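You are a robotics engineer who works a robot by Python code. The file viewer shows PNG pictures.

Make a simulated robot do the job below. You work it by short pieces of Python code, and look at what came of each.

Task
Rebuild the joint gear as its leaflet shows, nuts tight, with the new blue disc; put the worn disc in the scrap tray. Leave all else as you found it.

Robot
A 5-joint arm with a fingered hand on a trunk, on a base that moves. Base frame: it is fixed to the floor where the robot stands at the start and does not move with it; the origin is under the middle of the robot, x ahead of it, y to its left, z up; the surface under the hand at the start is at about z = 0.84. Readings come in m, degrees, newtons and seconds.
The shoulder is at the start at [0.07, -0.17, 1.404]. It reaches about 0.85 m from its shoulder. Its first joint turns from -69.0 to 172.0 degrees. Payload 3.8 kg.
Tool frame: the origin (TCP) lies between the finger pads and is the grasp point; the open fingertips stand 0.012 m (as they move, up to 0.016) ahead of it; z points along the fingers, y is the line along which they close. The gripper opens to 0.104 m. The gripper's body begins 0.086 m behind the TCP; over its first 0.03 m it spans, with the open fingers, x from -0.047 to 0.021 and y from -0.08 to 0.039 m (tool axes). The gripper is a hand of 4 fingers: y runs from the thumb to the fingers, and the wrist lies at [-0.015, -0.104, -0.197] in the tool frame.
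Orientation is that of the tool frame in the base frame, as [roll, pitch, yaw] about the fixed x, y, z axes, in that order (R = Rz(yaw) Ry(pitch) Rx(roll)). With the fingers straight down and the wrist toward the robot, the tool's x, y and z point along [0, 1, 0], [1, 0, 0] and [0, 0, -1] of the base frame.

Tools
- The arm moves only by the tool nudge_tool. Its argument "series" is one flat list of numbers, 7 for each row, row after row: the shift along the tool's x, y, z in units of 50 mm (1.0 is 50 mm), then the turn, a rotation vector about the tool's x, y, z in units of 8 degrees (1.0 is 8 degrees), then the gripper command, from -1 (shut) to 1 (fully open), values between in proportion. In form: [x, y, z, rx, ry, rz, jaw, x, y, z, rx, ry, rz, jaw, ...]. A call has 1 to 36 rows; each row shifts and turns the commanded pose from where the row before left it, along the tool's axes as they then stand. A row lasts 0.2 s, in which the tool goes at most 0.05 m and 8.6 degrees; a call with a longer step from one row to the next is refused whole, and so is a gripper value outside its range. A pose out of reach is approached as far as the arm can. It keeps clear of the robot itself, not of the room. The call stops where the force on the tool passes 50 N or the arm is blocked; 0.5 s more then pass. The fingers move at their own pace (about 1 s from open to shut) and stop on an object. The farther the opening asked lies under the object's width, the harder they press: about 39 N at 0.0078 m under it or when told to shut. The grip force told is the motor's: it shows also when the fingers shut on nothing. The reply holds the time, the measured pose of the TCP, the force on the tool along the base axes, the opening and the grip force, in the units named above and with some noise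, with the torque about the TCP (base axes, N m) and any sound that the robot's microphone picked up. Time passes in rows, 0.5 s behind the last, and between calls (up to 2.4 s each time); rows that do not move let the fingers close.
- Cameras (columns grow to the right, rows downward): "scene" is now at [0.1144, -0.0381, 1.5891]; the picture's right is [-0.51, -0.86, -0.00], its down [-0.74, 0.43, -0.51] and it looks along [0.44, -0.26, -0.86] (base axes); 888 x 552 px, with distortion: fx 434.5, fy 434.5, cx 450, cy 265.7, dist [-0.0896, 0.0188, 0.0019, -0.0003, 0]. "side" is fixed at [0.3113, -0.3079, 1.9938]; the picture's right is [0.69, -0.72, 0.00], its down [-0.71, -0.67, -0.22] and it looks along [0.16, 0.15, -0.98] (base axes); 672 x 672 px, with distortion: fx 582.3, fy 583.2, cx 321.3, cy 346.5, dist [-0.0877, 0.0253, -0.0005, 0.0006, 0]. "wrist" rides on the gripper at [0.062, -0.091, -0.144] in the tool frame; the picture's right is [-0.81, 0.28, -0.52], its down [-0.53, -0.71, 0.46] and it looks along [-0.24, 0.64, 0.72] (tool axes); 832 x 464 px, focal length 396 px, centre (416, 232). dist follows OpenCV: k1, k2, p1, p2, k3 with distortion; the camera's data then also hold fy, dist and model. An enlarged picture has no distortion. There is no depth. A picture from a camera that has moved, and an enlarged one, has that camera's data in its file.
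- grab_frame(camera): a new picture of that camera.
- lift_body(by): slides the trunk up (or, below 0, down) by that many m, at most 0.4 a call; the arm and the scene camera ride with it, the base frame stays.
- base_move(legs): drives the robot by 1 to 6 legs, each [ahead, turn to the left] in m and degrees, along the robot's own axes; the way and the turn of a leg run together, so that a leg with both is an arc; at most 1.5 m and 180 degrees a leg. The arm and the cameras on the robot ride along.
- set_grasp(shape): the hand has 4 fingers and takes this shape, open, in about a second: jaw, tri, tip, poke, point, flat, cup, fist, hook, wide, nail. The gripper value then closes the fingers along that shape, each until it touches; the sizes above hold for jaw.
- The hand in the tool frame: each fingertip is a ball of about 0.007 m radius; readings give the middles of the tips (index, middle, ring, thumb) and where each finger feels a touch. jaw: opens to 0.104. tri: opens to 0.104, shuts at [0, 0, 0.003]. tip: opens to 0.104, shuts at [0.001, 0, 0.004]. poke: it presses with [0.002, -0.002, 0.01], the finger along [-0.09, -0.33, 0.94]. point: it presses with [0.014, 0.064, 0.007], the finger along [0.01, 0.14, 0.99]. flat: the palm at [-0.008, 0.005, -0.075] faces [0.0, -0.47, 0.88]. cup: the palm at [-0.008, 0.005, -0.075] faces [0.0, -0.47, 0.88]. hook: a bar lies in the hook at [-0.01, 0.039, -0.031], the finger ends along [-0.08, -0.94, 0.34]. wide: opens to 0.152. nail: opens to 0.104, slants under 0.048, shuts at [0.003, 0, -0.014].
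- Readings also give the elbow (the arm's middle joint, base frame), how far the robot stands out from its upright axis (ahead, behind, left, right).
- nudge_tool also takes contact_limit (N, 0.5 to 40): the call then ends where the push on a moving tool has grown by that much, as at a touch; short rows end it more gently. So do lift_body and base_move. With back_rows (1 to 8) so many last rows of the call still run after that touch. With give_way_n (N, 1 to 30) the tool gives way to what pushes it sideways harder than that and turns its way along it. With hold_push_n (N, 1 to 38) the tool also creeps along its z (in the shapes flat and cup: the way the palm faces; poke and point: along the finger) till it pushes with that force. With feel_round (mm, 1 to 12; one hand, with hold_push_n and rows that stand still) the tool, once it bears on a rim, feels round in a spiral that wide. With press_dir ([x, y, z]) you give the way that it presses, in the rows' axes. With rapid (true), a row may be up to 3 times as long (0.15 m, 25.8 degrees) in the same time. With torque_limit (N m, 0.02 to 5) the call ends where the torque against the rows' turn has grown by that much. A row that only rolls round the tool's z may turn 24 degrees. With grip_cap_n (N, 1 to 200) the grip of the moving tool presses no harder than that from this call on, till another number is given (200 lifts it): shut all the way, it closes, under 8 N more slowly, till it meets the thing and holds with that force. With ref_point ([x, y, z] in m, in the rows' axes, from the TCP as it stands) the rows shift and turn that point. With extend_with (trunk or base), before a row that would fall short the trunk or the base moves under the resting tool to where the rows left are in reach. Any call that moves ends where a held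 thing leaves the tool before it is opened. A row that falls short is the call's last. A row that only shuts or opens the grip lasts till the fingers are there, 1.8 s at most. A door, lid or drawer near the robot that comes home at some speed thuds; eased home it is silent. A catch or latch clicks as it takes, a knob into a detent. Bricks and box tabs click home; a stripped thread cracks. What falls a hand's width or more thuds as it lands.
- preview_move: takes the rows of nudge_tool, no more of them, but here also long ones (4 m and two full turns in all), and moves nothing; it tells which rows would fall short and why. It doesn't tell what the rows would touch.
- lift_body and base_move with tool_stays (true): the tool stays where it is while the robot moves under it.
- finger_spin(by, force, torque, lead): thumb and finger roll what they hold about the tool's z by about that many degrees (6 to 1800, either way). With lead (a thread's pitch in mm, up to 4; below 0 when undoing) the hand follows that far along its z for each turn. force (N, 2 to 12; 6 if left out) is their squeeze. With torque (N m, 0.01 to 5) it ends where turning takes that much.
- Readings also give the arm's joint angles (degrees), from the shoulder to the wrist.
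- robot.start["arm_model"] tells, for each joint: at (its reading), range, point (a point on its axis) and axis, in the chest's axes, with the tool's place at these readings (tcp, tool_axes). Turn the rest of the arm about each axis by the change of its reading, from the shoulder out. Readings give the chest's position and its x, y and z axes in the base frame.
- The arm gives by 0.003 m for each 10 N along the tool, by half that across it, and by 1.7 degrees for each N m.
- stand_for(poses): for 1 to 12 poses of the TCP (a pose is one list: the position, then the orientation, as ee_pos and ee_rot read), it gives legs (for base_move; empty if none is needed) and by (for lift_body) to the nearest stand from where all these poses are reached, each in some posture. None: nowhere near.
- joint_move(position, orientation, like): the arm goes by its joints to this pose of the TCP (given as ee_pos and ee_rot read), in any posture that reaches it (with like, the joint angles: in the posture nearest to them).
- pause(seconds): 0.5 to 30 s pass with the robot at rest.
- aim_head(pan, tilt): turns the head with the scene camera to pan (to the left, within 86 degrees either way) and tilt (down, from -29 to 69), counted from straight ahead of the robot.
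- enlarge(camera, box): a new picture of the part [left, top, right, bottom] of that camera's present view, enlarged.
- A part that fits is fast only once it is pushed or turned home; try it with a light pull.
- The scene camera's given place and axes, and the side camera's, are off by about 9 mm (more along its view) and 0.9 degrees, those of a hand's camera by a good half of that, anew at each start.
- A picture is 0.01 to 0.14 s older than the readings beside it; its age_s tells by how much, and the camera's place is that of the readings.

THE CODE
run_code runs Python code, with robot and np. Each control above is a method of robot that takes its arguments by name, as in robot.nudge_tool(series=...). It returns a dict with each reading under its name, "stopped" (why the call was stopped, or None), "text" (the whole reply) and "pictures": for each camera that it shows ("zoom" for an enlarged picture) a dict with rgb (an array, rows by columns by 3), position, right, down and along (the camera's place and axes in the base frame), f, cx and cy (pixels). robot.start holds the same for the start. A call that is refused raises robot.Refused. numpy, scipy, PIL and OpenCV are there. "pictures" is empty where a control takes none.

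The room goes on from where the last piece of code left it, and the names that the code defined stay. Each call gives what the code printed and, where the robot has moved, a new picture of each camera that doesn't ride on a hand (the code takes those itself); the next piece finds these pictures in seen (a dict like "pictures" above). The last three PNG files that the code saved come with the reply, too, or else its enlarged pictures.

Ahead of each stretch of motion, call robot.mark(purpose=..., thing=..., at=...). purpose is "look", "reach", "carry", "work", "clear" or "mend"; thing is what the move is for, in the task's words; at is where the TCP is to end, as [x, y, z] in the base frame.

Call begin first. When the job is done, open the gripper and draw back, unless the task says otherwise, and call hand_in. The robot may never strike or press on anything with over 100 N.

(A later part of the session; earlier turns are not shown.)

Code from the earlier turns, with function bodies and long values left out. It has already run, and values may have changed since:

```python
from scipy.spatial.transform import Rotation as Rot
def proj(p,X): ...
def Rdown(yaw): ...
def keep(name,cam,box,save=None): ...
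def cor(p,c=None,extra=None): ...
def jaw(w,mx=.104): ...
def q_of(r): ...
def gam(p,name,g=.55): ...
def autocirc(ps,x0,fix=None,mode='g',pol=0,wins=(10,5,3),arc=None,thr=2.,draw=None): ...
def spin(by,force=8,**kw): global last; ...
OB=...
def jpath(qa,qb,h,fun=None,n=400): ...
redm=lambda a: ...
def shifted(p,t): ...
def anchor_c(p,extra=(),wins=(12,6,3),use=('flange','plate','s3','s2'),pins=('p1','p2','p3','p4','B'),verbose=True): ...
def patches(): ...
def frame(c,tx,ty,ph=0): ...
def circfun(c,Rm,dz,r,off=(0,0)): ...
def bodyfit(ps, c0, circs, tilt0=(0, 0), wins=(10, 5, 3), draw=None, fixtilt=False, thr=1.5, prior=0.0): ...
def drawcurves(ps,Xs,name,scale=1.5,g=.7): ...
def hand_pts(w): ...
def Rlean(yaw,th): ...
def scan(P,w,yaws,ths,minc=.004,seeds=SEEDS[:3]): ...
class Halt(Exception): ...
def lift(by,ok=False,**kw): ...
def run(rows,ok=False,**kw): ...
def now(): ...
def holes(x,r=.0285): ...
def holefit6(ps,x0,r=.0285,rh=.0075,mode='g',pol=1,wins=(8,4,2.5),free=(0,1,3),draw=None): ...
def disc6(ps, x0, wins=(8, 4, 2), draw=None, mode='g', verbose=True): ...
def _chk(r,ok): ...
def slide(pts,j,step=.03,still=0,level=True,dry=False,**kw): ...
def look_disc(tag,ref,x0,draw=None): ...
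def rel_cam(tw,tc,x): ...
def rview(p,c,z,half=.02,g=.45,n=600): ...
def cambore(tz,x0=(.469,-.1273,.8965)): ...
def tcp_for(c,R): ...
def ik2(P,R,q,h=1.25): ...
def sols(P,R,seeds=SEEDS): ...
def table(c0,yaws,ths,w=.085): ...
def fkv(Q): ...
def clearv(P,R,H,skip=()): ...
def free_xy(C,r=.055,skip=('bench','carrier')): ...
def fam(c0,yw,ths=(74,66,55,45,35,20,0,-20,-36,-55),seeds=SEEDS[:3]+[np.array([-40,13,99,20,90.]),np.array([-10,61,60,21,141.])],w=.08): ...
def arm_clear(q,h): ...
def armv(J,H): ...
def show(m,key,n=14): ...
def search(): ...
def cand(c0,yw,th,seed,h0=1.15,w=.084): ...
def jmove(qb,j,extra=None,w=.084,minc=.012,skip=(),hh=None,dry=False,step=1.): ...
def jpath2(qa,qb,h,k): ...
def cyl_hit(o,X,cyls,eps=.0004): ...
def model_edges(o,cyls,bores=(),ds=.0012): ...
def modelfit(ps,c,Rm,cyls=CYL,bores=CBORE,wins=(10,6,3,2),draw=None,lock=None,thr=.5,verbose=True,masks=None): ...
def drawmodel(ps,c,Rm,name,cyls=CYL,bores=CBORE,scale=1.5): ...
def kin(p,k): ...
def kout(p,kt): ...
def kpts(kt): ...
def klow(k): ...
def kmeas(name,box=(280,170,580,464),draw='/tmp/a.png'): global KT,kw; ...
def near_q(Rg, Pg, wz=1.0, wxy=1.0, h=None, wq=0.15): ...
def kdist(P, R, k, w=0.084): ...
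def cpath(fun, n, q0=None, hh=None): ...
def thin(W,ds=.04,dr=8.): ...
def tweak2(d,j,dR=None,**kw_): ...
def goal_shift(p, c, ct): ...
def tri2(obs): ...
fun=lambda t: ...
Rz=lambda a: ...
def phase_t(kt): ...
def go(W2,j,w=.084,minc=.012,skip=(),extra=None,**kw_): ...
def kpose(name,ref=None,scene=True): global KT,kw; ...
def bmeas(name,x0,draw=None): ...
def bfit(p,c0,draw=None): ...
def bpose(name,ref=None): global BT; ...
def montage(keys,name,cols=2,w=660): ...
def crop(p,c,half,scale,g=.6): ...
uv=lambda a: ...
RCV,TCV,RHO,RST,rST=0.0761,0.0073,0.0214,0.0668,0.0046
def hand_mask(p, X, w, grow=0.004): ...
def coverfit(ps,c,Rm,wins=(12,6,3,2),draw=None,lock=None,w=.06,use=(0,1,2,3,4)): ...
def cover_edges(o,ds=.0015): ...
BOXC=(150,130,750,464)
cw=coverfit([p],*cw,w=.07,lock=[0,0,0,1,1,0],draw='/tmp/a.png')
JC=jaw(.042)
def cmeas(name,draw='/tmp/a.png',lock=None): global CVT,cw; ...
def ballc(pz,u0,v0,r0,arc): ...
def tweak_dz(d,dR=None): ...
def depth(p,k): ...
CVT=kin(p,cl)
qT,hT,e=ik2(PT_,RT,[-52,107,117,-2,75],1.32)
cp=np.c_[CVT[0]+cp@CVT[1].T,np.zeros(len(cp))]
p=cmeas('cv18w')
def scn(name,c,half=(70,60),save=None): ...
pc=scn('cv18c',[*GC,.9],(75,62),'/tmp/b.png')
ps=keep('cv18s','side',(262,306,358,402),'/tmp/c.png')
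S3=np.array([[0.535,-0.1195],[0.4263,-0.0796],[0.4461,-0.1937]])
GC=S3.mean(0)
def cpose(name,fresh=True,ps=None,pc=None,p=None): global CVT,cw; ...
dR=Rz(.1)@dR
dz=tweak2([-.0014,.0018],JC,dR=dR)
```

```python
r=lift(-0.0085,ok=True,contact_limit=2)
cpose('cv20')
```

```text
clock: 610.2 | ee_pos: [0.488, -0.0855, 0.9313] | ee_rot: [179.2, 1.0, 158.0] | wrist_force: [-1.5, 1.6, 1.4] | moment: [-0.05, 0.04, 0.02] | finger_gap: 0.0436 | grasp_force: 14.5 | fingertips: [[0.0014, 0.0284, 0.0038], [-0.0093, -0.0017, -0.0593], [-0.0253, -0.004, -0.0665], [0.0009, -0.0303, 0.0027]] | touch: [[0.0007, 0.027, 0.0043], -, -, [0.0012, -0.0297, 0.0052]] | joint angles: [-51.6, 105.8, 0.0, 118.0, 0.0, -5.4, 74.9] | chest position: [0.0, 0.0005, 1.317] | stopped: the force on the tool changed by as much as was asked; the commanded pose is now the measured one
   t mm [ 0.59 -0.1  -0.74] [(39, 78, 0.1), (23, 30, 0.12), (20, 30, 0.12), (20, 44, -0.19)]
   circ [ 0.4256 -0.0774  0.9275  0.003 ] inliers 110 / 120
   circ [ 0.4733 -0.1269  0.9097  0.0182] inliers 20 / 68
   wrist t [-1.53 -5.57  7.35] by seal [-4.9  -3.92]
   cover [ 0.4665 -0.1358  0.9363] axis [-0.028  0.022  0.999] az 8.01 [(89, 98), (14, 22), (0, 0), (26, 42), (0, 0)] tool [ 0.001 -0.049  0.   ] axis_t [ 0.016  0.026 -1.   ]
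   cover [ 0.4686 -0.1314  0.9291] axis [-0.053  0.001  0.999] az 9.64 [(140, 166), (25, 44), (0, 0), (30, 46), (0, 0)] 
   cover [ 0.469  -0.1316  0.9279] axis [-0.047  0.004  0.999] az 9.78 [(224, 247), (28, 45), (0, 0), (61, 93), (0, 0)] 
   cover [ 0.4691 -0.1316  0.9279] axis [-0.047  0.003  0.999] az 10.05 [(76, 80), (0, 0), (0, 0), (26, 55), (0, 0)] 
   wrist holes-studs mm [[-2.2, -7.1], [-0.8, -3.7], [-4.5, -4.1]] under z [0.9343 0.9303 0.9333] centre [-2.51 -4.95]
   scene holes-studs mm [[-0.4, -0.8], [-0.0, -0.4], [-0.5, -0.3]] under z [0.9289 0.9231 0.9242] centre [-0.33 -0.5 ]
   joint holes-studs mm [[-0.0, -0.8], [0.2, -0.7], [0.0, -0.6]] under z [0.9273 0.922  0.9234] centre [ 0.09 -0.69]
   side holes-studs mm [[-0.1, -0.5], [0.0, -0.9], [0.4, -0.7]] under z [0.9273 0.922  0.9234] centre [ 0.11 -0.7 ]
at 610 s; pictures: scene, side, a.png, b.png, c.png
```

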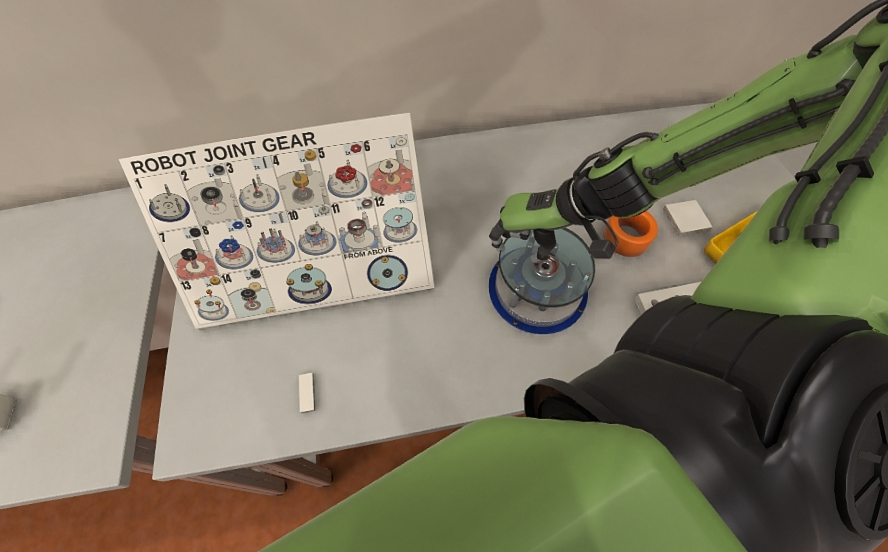

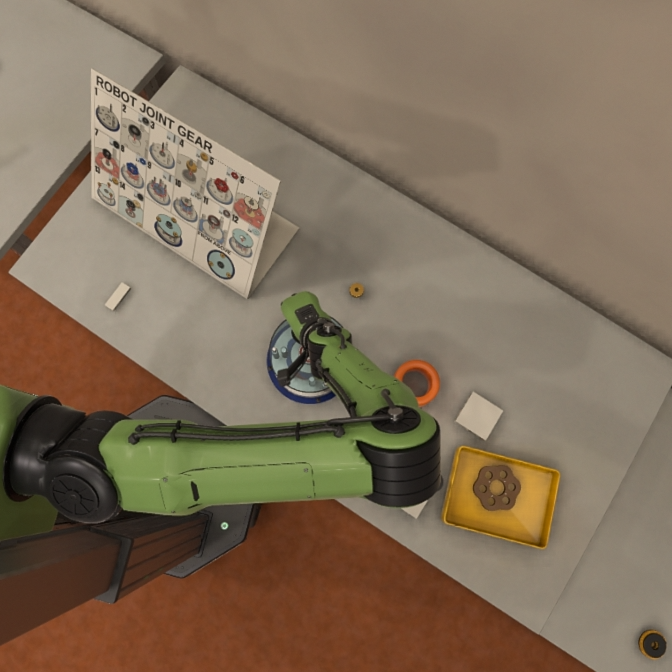

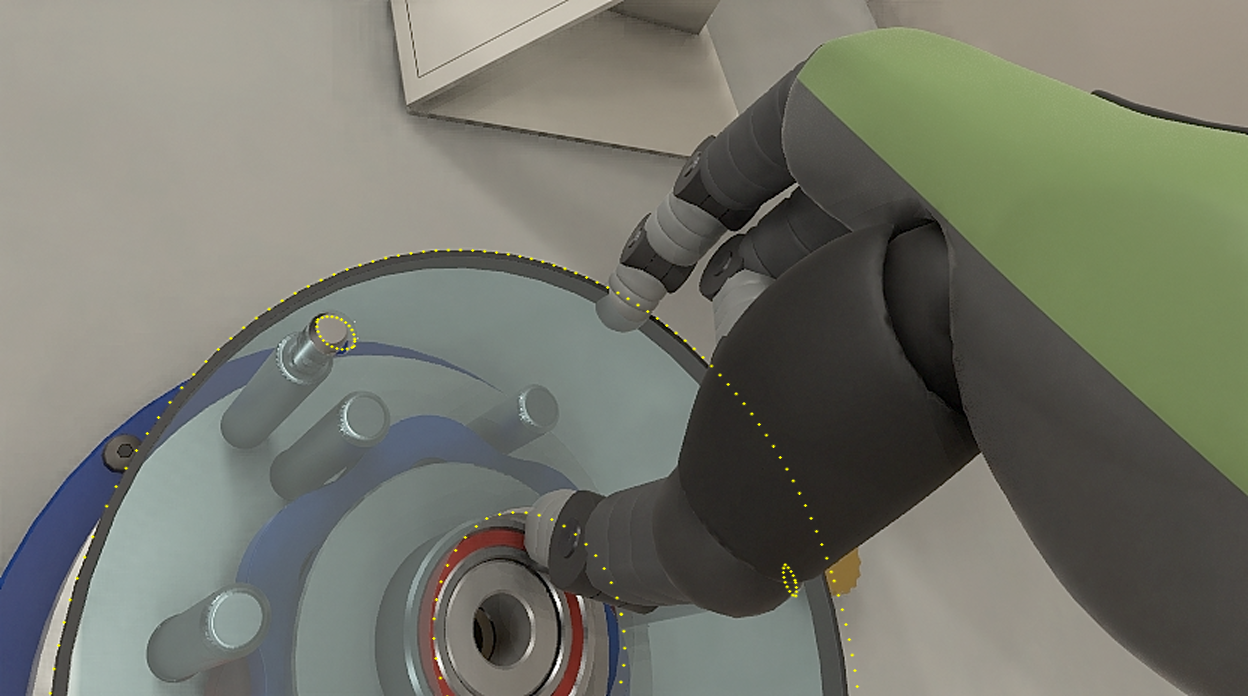

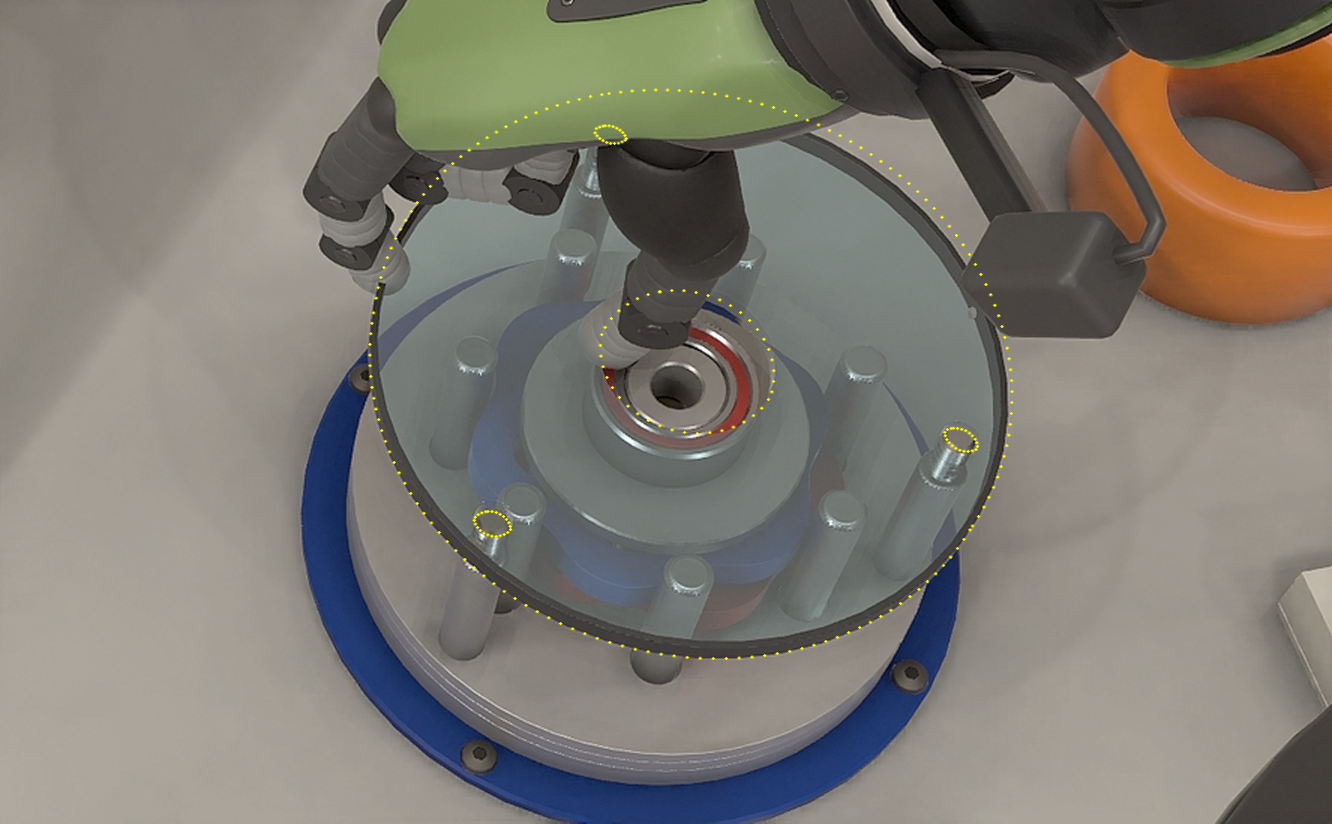

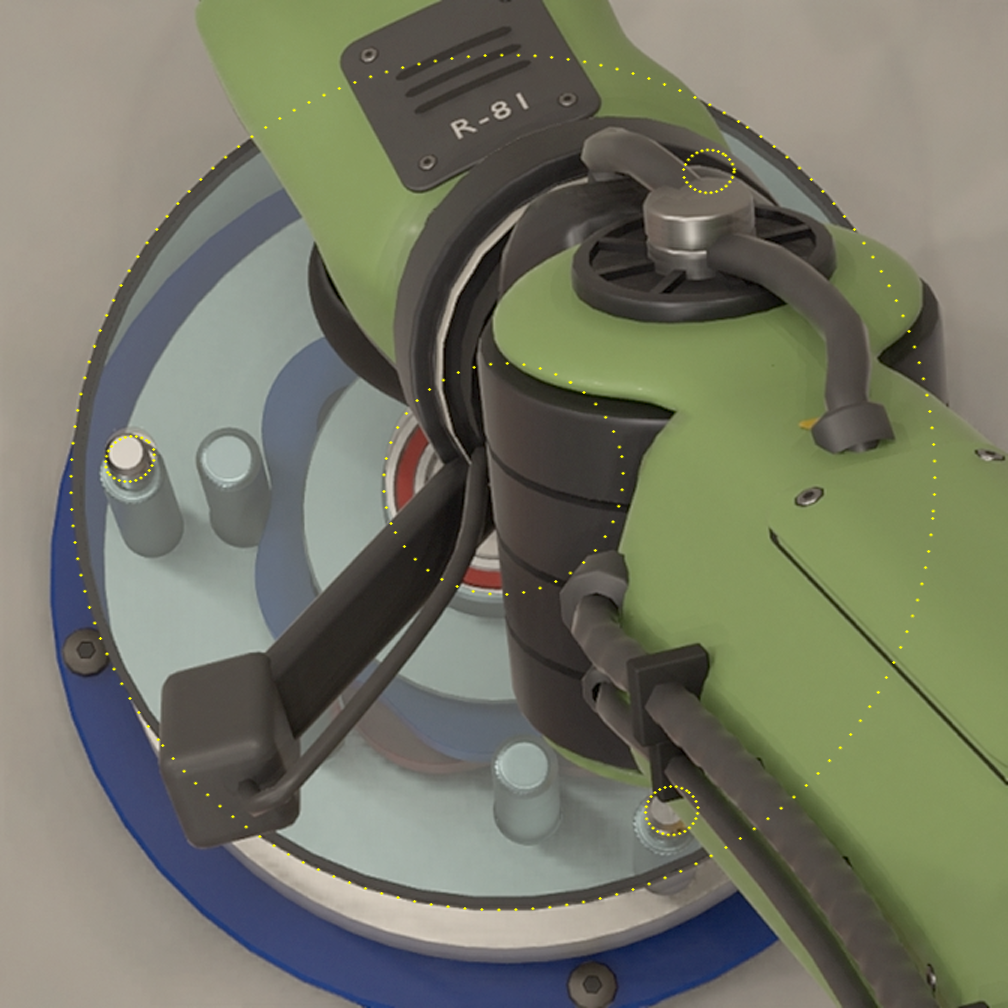

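```python
dR=Rot.align_vectors([[0,0,1]],[[-.02,.002,1]])[0].as_matrix()
print(tweak_dz([-.0002,.0007],dR))
robot.mark(purpose='work',thing='cover (onto stud A)',at=[0.488,-0.085,0.929])
dz=tweak2([-.0002,.0007],JC,dR=dR)
def cpose2(name):
    global cw
    pc=scn(name+'c',[*GC,.9],(75,62));ps=keep(name+'s','side',(262,306,358,402));qc=anchor_c(pc,use=('flange','s3','s2'))
    kc_=coverfit([qc],*cw,w=.05,draw='/tmp/b.png');kj=coverfit([qc,ps],*kc_,w=.05)
    for nm,k in (('scene',kc_),('joint',kj)):
        H=k[0]+np.array([[RST*np.cos(a),RST*np.sin(a),-.0037] for a in np.radians([0,120,240])])@k[1].T
        print('  ',nm,'holes-studs mm',((H[:,:2]-S3)*1000).round(1).tolist(),'under z',H[:,2].round(4))
    cw=kj;gam(ps,'/tmp/c.png',.7);gam(keep(name+'w','wrist',BOXC),'/tmp/a.png',.7)
cpose2('cv21')
```

```text
(0.0006529454724408801, 7.361647822636728e-13)
   tweak2 dz mm 0.65
clock: 610.9 | ee_pos: [0.4876, -0.0846, 0.9313] | ee_rot: [179.3, -0.1, 158.1] | wrist_force: [-0.5, 0.6, -0.4] | moment: [0.04, -0.04, 0.03] | finger_gap: 0.0432 | grasp_force: 5.2 | fingertips: [[0.0003, 0.0282, 0.0043], [-0.0093, -0.0017, -0.0593], [-0.0253, -0.004, -0.0665], [-0.0001, -0.0312, 0.0022]] | touch: [[0.0004, 0.0267, 0.0038], -, -, [0.0009, -0.0279, 0.0028]] | joint angles: [-51.8, 106.6, 0.0, 117.5, 0.0, -4.4, 76.1] | joints allow a turn about the tool's z of: [10.0, 0.0] | chest position: [-0.0005, 0.0006, 1.317]
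   t mm [ 0.22 -0.28 -0.45] [(50, 82, 0.1), (19, 30, 0.05), (22, 30, 0.01)]
   cover [ 0.4683 -0.1309  0.9279] axis [-0.023 -0.021  1.   ] az 9.99 [(151, 163), (33, 45), (0, 0), (25, 40), (18, 24)] 
   cover [ 0.4688 -0.1311  0.9269] axis [-0.024 -0.018  1.   ] az 10.04 [(234, 256), (35, 44), (0, 0), (61, 93), (19, 23)] 
   scene holes-studs mm [[-0.8, 0.3], [-0.8, -0.0], [-0.5, 0.2]] under z [0.926  0.9242 0.9224]
   joint holes-studs mm [[-0.3, 0.1], [-0.4, -0.3], [0.0, -0.2]] under z [0.9249 0.9231 0.9215]
at 611 s; pictures: scene, side, b.png, c.png, a.png
```

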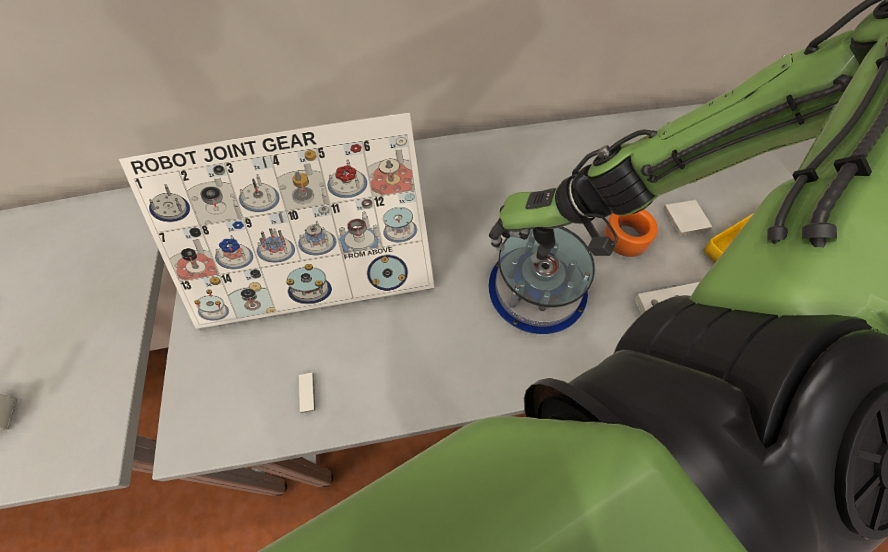

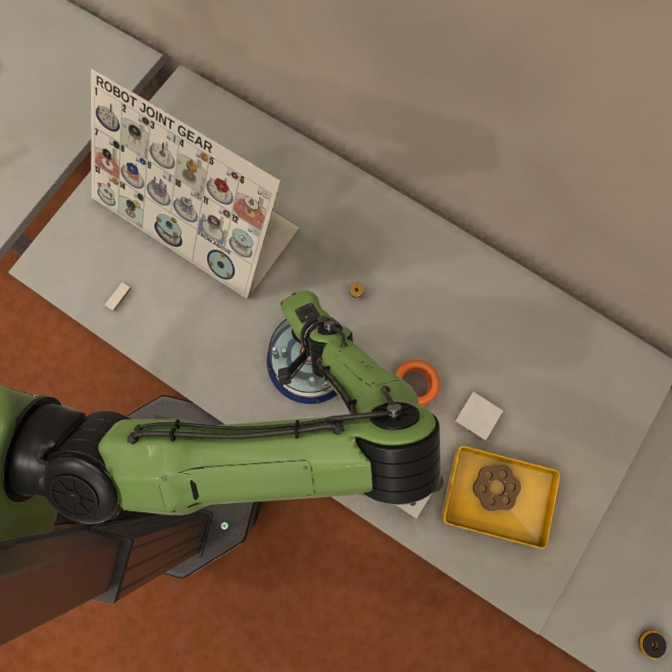

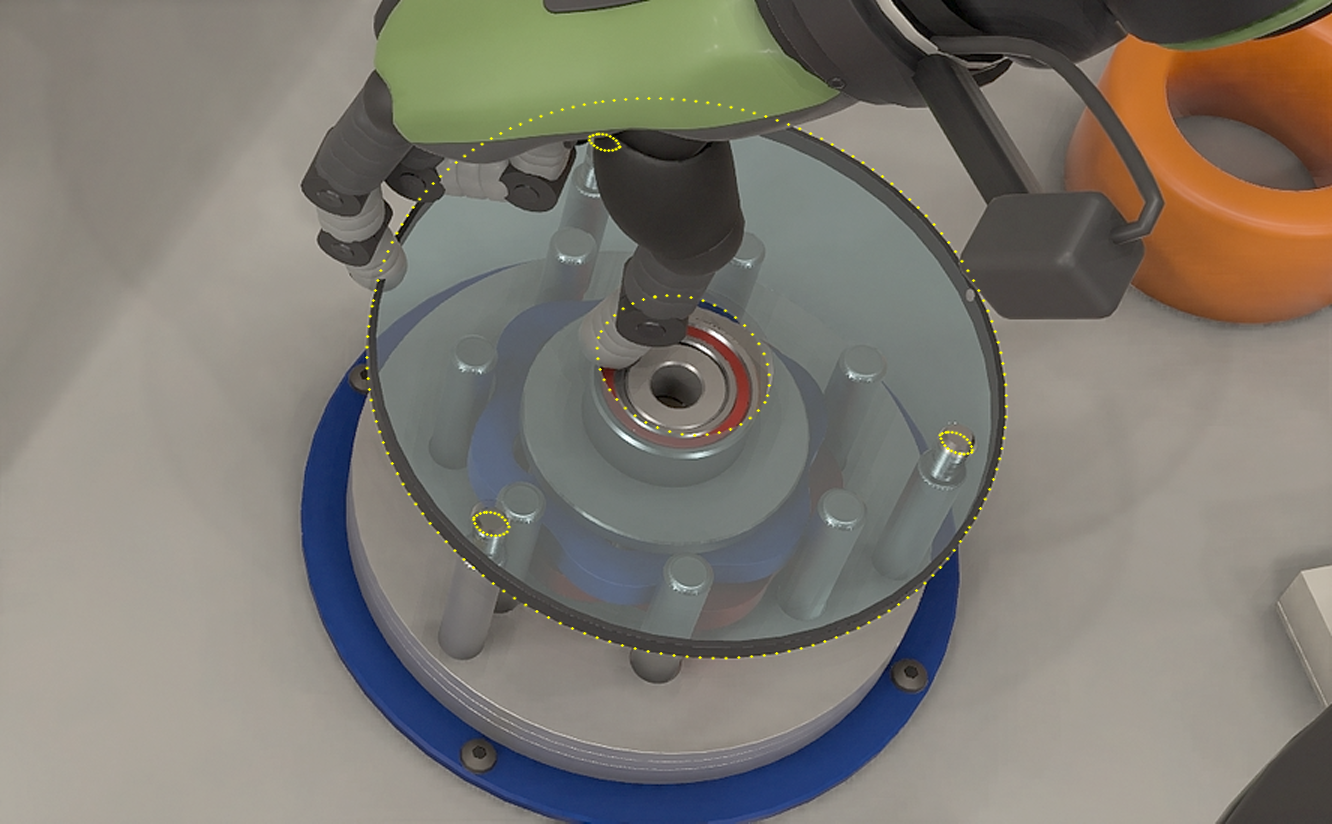

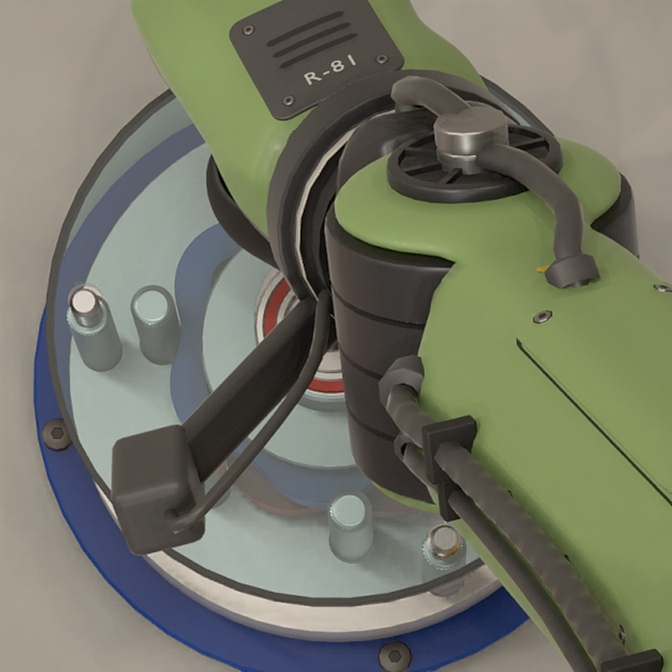

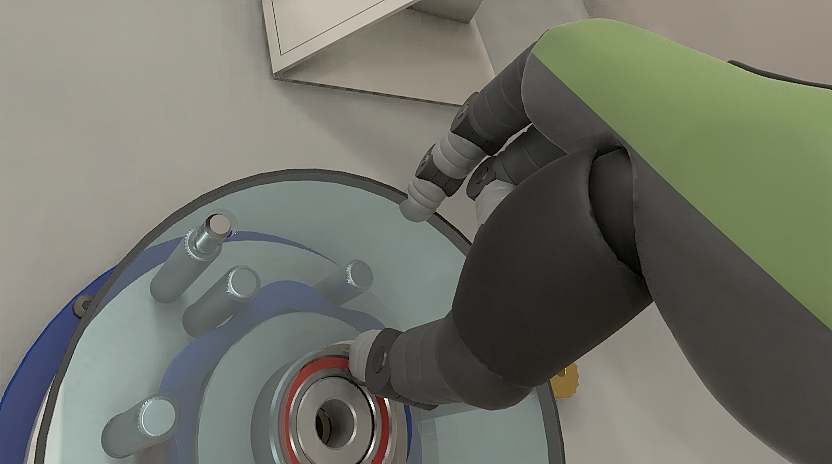

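```python
lift(-0.002,ok=True,contact_limit=3)
run([[0,0,0,0,0,0,jaw(w)] for w in (.047,.051,.055,.059,.066)],ok=True);print(last.get('sound'))
robot.mark(purpose='clear',thing='cover',at=[0.488,-0.085,0.955])
cw=(np.r_[GC,.917],Rz(10));cpose2('cv22')
```

```text
clock: 611.8 | ee_pos: [0.4873, -0.0852, 0.93] | ee_rot: [179.5, 0.0, 158.1] | wrist_force: [-0.1, 0.0, 0.6] | moment: [-0.01, -0.01, 0.06] | finger_gap: 0.0437 | grasp_force: 6.6 | fingertips: [[0.0002, 0.0279, 0.004], [-0.0093, -0.0017, -0.0593], [-0.0253, -0.004, -0.0665], [-0.0001, -0.0312, 0.0022]] | touch: [[0.0002, 0.0256, 0.0046], -, -, [0.0004, -0.0299, 0.0052]] | joint angles: [-51.8, 106.8, 0.0, 117.5, 0.0, -4.4, 76.3] | chest position: [0.0005, -0.0004, 1.316] | stopped: the force on the tool changed by as much as was asked; the commanded pose is now the measured one
clock: 613.8 | ee_pos: [0.4873, -0.0855, 0.9298] | ee_rot: [179.4, 0.1, 158.1] | wrist_force: [0.2, 0.1, 0.4] | mean force: [0.1, 0.16, 0.62] | moment: [-0.03, 0.01, 0.02] | finger_gap: 0.0661 | grasp_force: 0.0 | fingertips: [[-0.0001, 0.0398, 0.0042], [-0.0095, -0.0041, -0.0465], [-0.0243, -0.0072, -0.056], [-0.0001, -0.0417, 0.0028]] | joint angles: [-51.8, 106.7, 0.0, 117.5, 0.0, -4.4, 76.2] | joints allow a turn about the tool's z of: [10.0, 0.0] | chest position: [0.0006, -0.0005, 1.316]
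None
   t mm [-0.03 -0.21 -0.2 ] [(51, 80, 0.11), (19, 30, 0.1), (22, 30, -0.0)]
   cover [ 0.4692 -0.1305  0.9198] axis [0.077 0.016 0.997] az 9.14 [(143, 169), (22, 45), (0, 0), (17, 33), (8, 25)] 
   cover [ 0.469  -0.1307  0.9212] axis [0.068 0.036 0.997] az 9.54 [(249, 257), (25, 42), (0, 0), (44, 88), (10, 18)] 
   scene holes-studs mm [[-0.3, -0.5], [0.6, 0.9], [-0.8, 0.8]] under z [0.9109 0.9186 0.919 ]
   joint holes-studs mm [[-0.6, -0.3], [-0.1, 0.3], [-0.5, 0.4]] under z [0.9126 0.9185 0.9214]
at 614 s; pictures: scene, side, b.png, c.png, a.png
```

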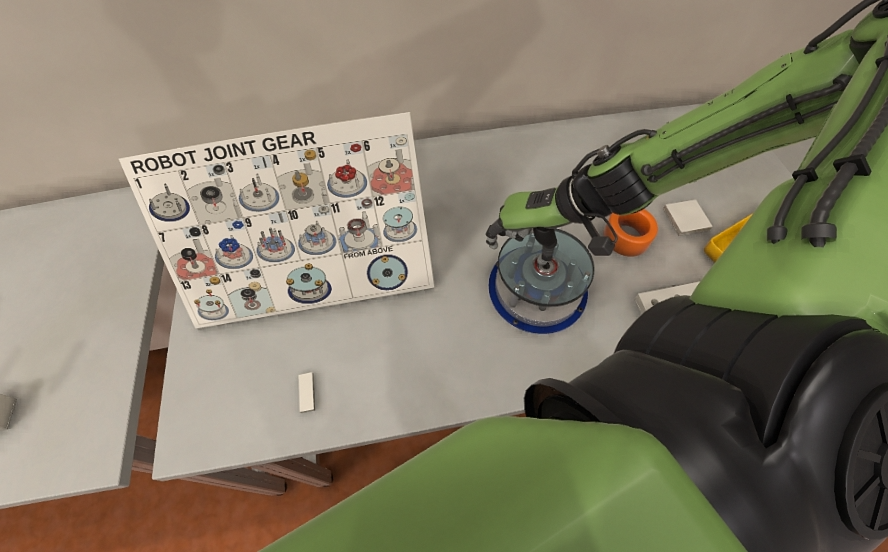

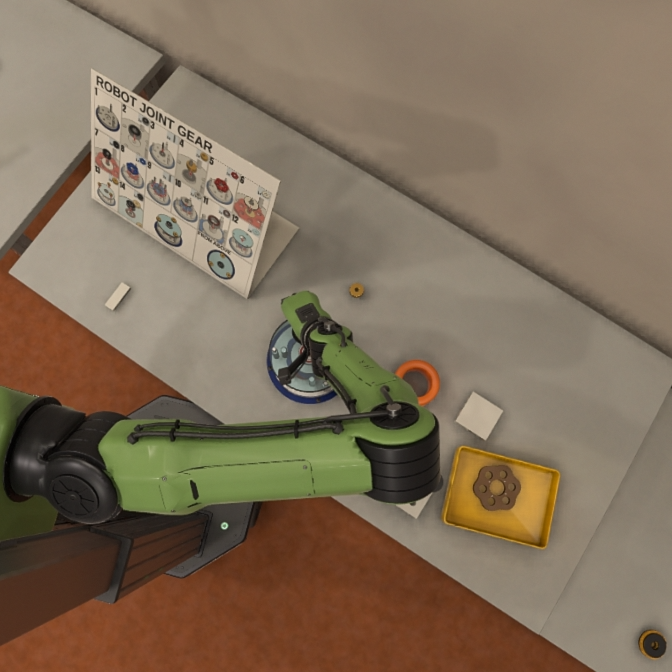

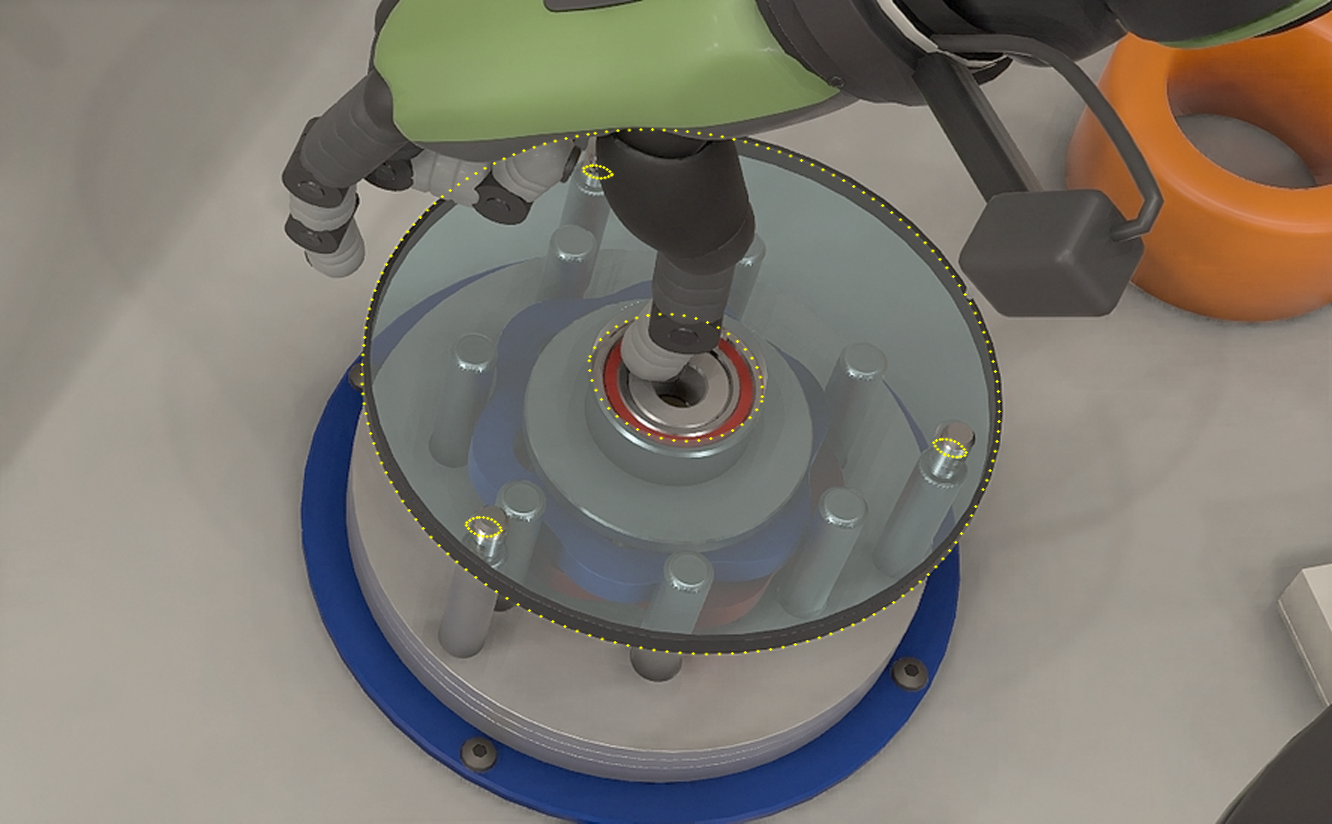

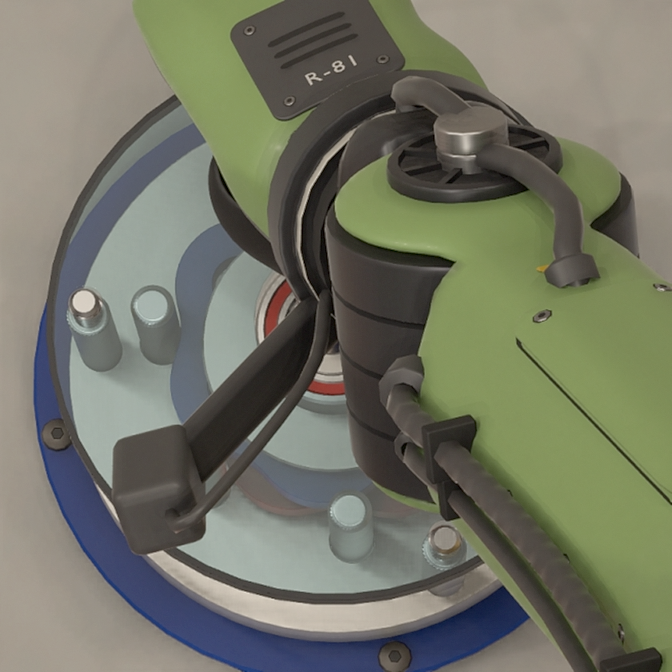

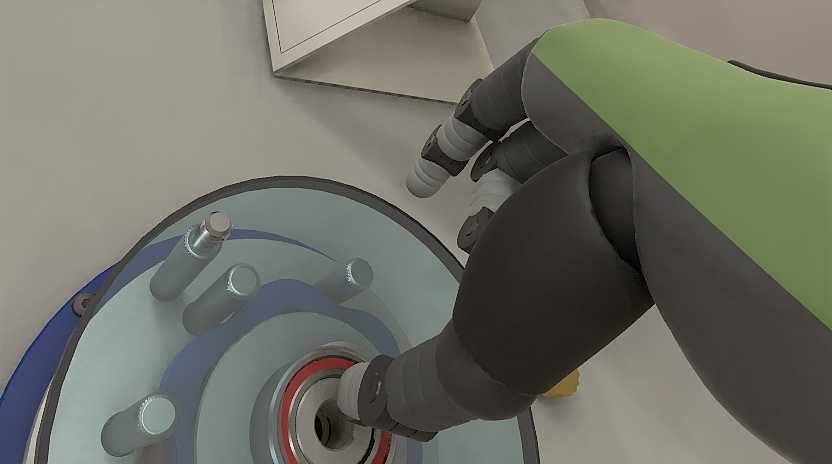

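```python
TP=GC+0.045*uv(228);Pp=np.r_[TP+0.0417*uv(68),0.945];qP,hP,e=ik2(Pp,Rdown(158),q_of(last),1.33);print(Pp,qP,hP,e)
h0=last['chest position'][2]
OB['gear']=('c',GC,0.077,0.929)
W=jpath(q_of(last),qP,hP);print(np.array([x[0] for x in W]).round(4))
robot.mark(purpose='work',thing='cover (press it home)',at=[Pp[0],Pp[1],0.931])
lift(max(hP-h0,0.016))
go(jpath(q_of(last),qP,last['chest position'][2]),jaw(.066),w=.066,minc=.002)
cpose2('cv23');print(now()[0])
```

```text
[ 0.4546 -0.1257  0.945 ] [-56.6347  96.6105 115.387   -3.4893  65.189 ] 1.3758407517831737 4.150035083773319e-13
[[ 0.4875 -0.0844  0.9899]
 [ 0.4721 -0.1051  0.9667]
 [ 0.4546 -0.1257  0.945 ]]
clock: 615.1 | ee_pos: [0.487, -0.0864, 0.9889] | ee_rot: [179.4, 0.1, 158.1] | wrist_force: [0.5, 0.0, 0.0] | moment: [-0.02, 0.0, 0.02] | finger_gap: 0.0662 | grasp_force: 0.1 | fingertips: [[-0.0001, 0.0398, 0.0042], [-0.0095, -0.0041, -0.0465], [-0.0243, -0.0072, -0.056], [-0.0006, -0.0409, 0.0037]] | joint angles: [-51.9, 106.6, 0.0, 117.4, 0.0, -4.4, 76.1] | chest position: [-0.0, -0.0006, 1.3763]
   path 2 {'gear': 0.005, 'studB': 0.032, 'studC': 0.022} end [ 0.4546 -0.1257  0.9455]
clock: 616.1 | ee_pos: [0.4557, -0.126, 0.9463] | ee_rot: [179.7, 0.1, 158.1] | wrist_force: [0.0, -0.8, -0.4] | moment: [0.01, 0.02, 0.02] | finger_gap: 0.0661 | grasp_force: 0.2 | fingertips: [[-0.0001, 0.0398, 0.0042], [-0.0095, -0.0041, -0.0465], [-0.0243, -0.0072, -0.056], [-0.0006, -0.0409, 0.0037]] | joint angles: [-56.5, 96.3, 0.0, 115.5, 0.0, -3.6, 64.7] | joints allow a turn about the tool's z of: [10.0, 0.0] | chest position: [0.0012, 0.0008, 1.3759]
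   t mm [-0.27 -0.71 -0.31] [(47, 90, 0.13), (19, 30, 0.04), (22, 30, -0.04)]
   cover [ 0.4684 -0.1303  0.9222] axis [0.075 0.029 0.997] az 10.23 [(193, 207), (54, 79), (0, 0), (18, 37), (21, 32)] 
   cover [ 0.4692 -0.1306  0.9214] axis [0.063 0.041 0.997] az 9.63 [(350, 385), (44, 80), (30, 42), (36, 87), (23, 33)] 
   scene holes-studs mm [[-1.4, 0.9], [-1.3, 0.2], [-0.4, 0.5]] under z [0.9133 0.9203 0.922 ]
   joint holes-studs mm [[-0.4, -0.1], [-0.0, 0.2], [-0.2, 0.4]] under z [0.9131 0.9183 0.9218]
[ 0.4552 -0.1259  0.9456]
at 616 s; pictures: scene, side, b.png, c.png, a.png
```

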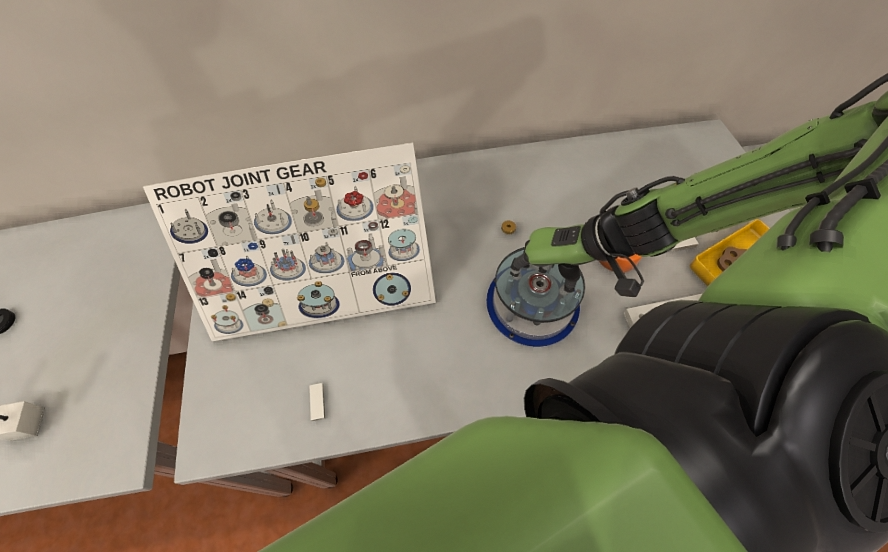

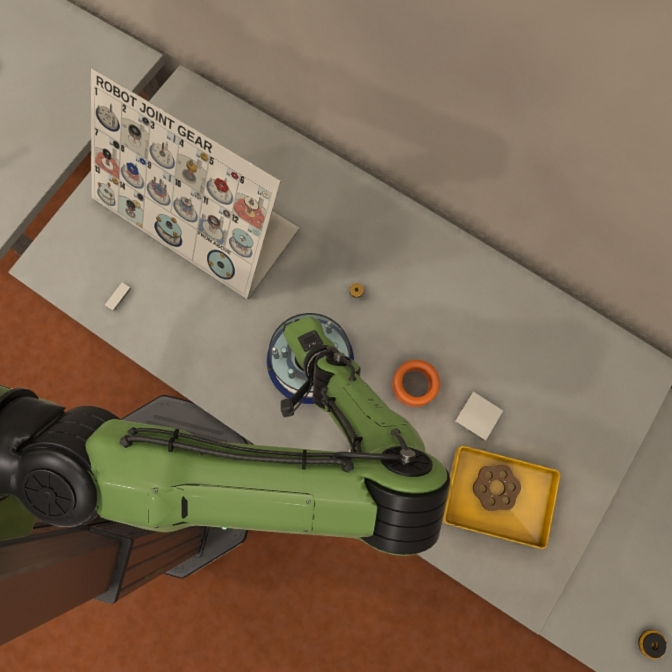

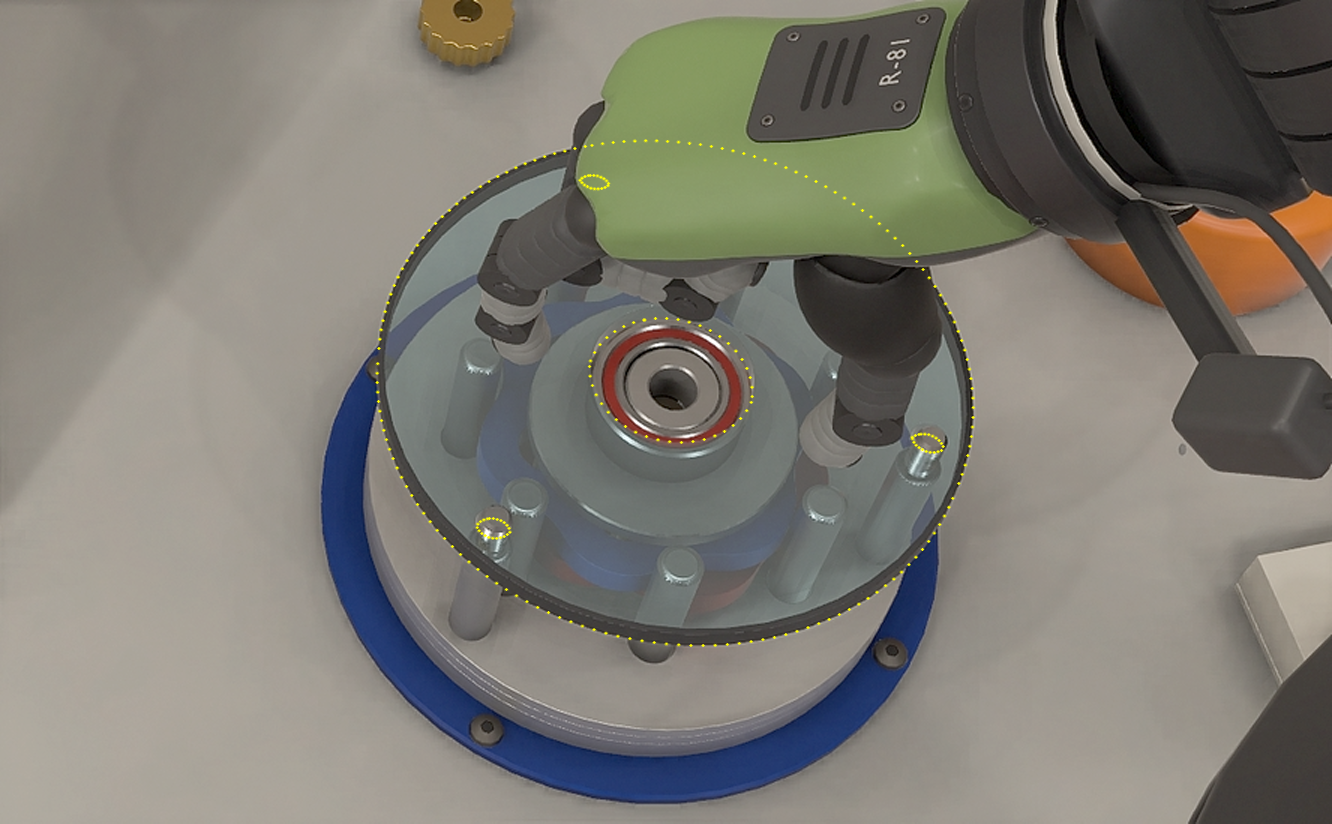

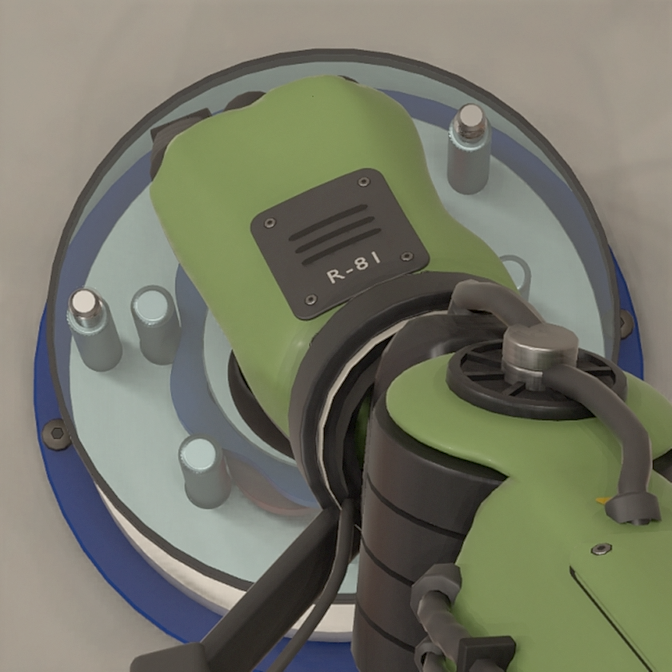

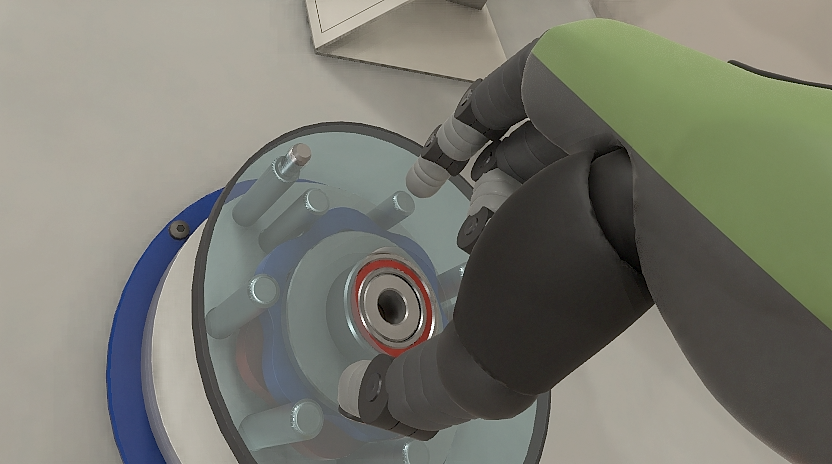

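```python
r=lift(-0.017,ok=True,contact_limit=6);print(last.get('sound'))
cw0=cw;cpose2('cv24')
```

```text
clock: 617.6 | ee_pos: [0.4548, -0.1242, 0.9349] | ee_rot: [179.8, 0.0, 158.1] | wrist_force: [0.2, -0.2, 4.3] | moment: [-0.06, 0.06, 0.03] | finger_gap: 0.0688 | grasp_force: 0.1 | fingertips: [[-0.0001, 0.0398, 0.0042], [-0.0095, -0.0041, -0.0465], [-0.0243, -0.0072, -0.056], [-0.0005, -0.042, 0.003]] | touch: [[0.003, 0.0443, 0.0113], -, -, [0.0039, -0.0474, 0.0115]] | joint angles: [-56.4, 96.8, 0.0, 115.8, 0.0, -3.9, 65.2] | chest position: [0.0006, -0.0, 1.3646] | stopped: the force on the tool changed by as much as was asked; the commanded pose is now the measured one
None
   t mm [-0.6  -0.19  0.01] [(49, 87, 0.11), (16, 30, 0.02), (21, 30, 0.01)]
   cover [ 0.4685 -0.1302  0.923 ] axis [ 0.022 -0.001  1.   ] az 12.01 [(202, 220), (52, 83), (0, 0), (27, 39), (6, 15)] 
   cover [ 0.4691 -0.1305  0.9227] axis [0.008 0.014 1.   ] az 10.25 [(350, 392), (46, 73), (29, 50), (42, 92), (6, 19)] 
   scene holes-studs mm [[-1.3, 3.2], [-2.6, -0.9], [1.7, 0.0]] under z [0.9179 0.9204 0.9197]
   joint holes-studs mm [[-0.2, 0.9], [-0.4, 0.1], [0.4, 0.3]] under z [0.9184 0.9187 0.92  ]
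at 618 s; pictures: scene, side, b.png, c.png, a.png
```

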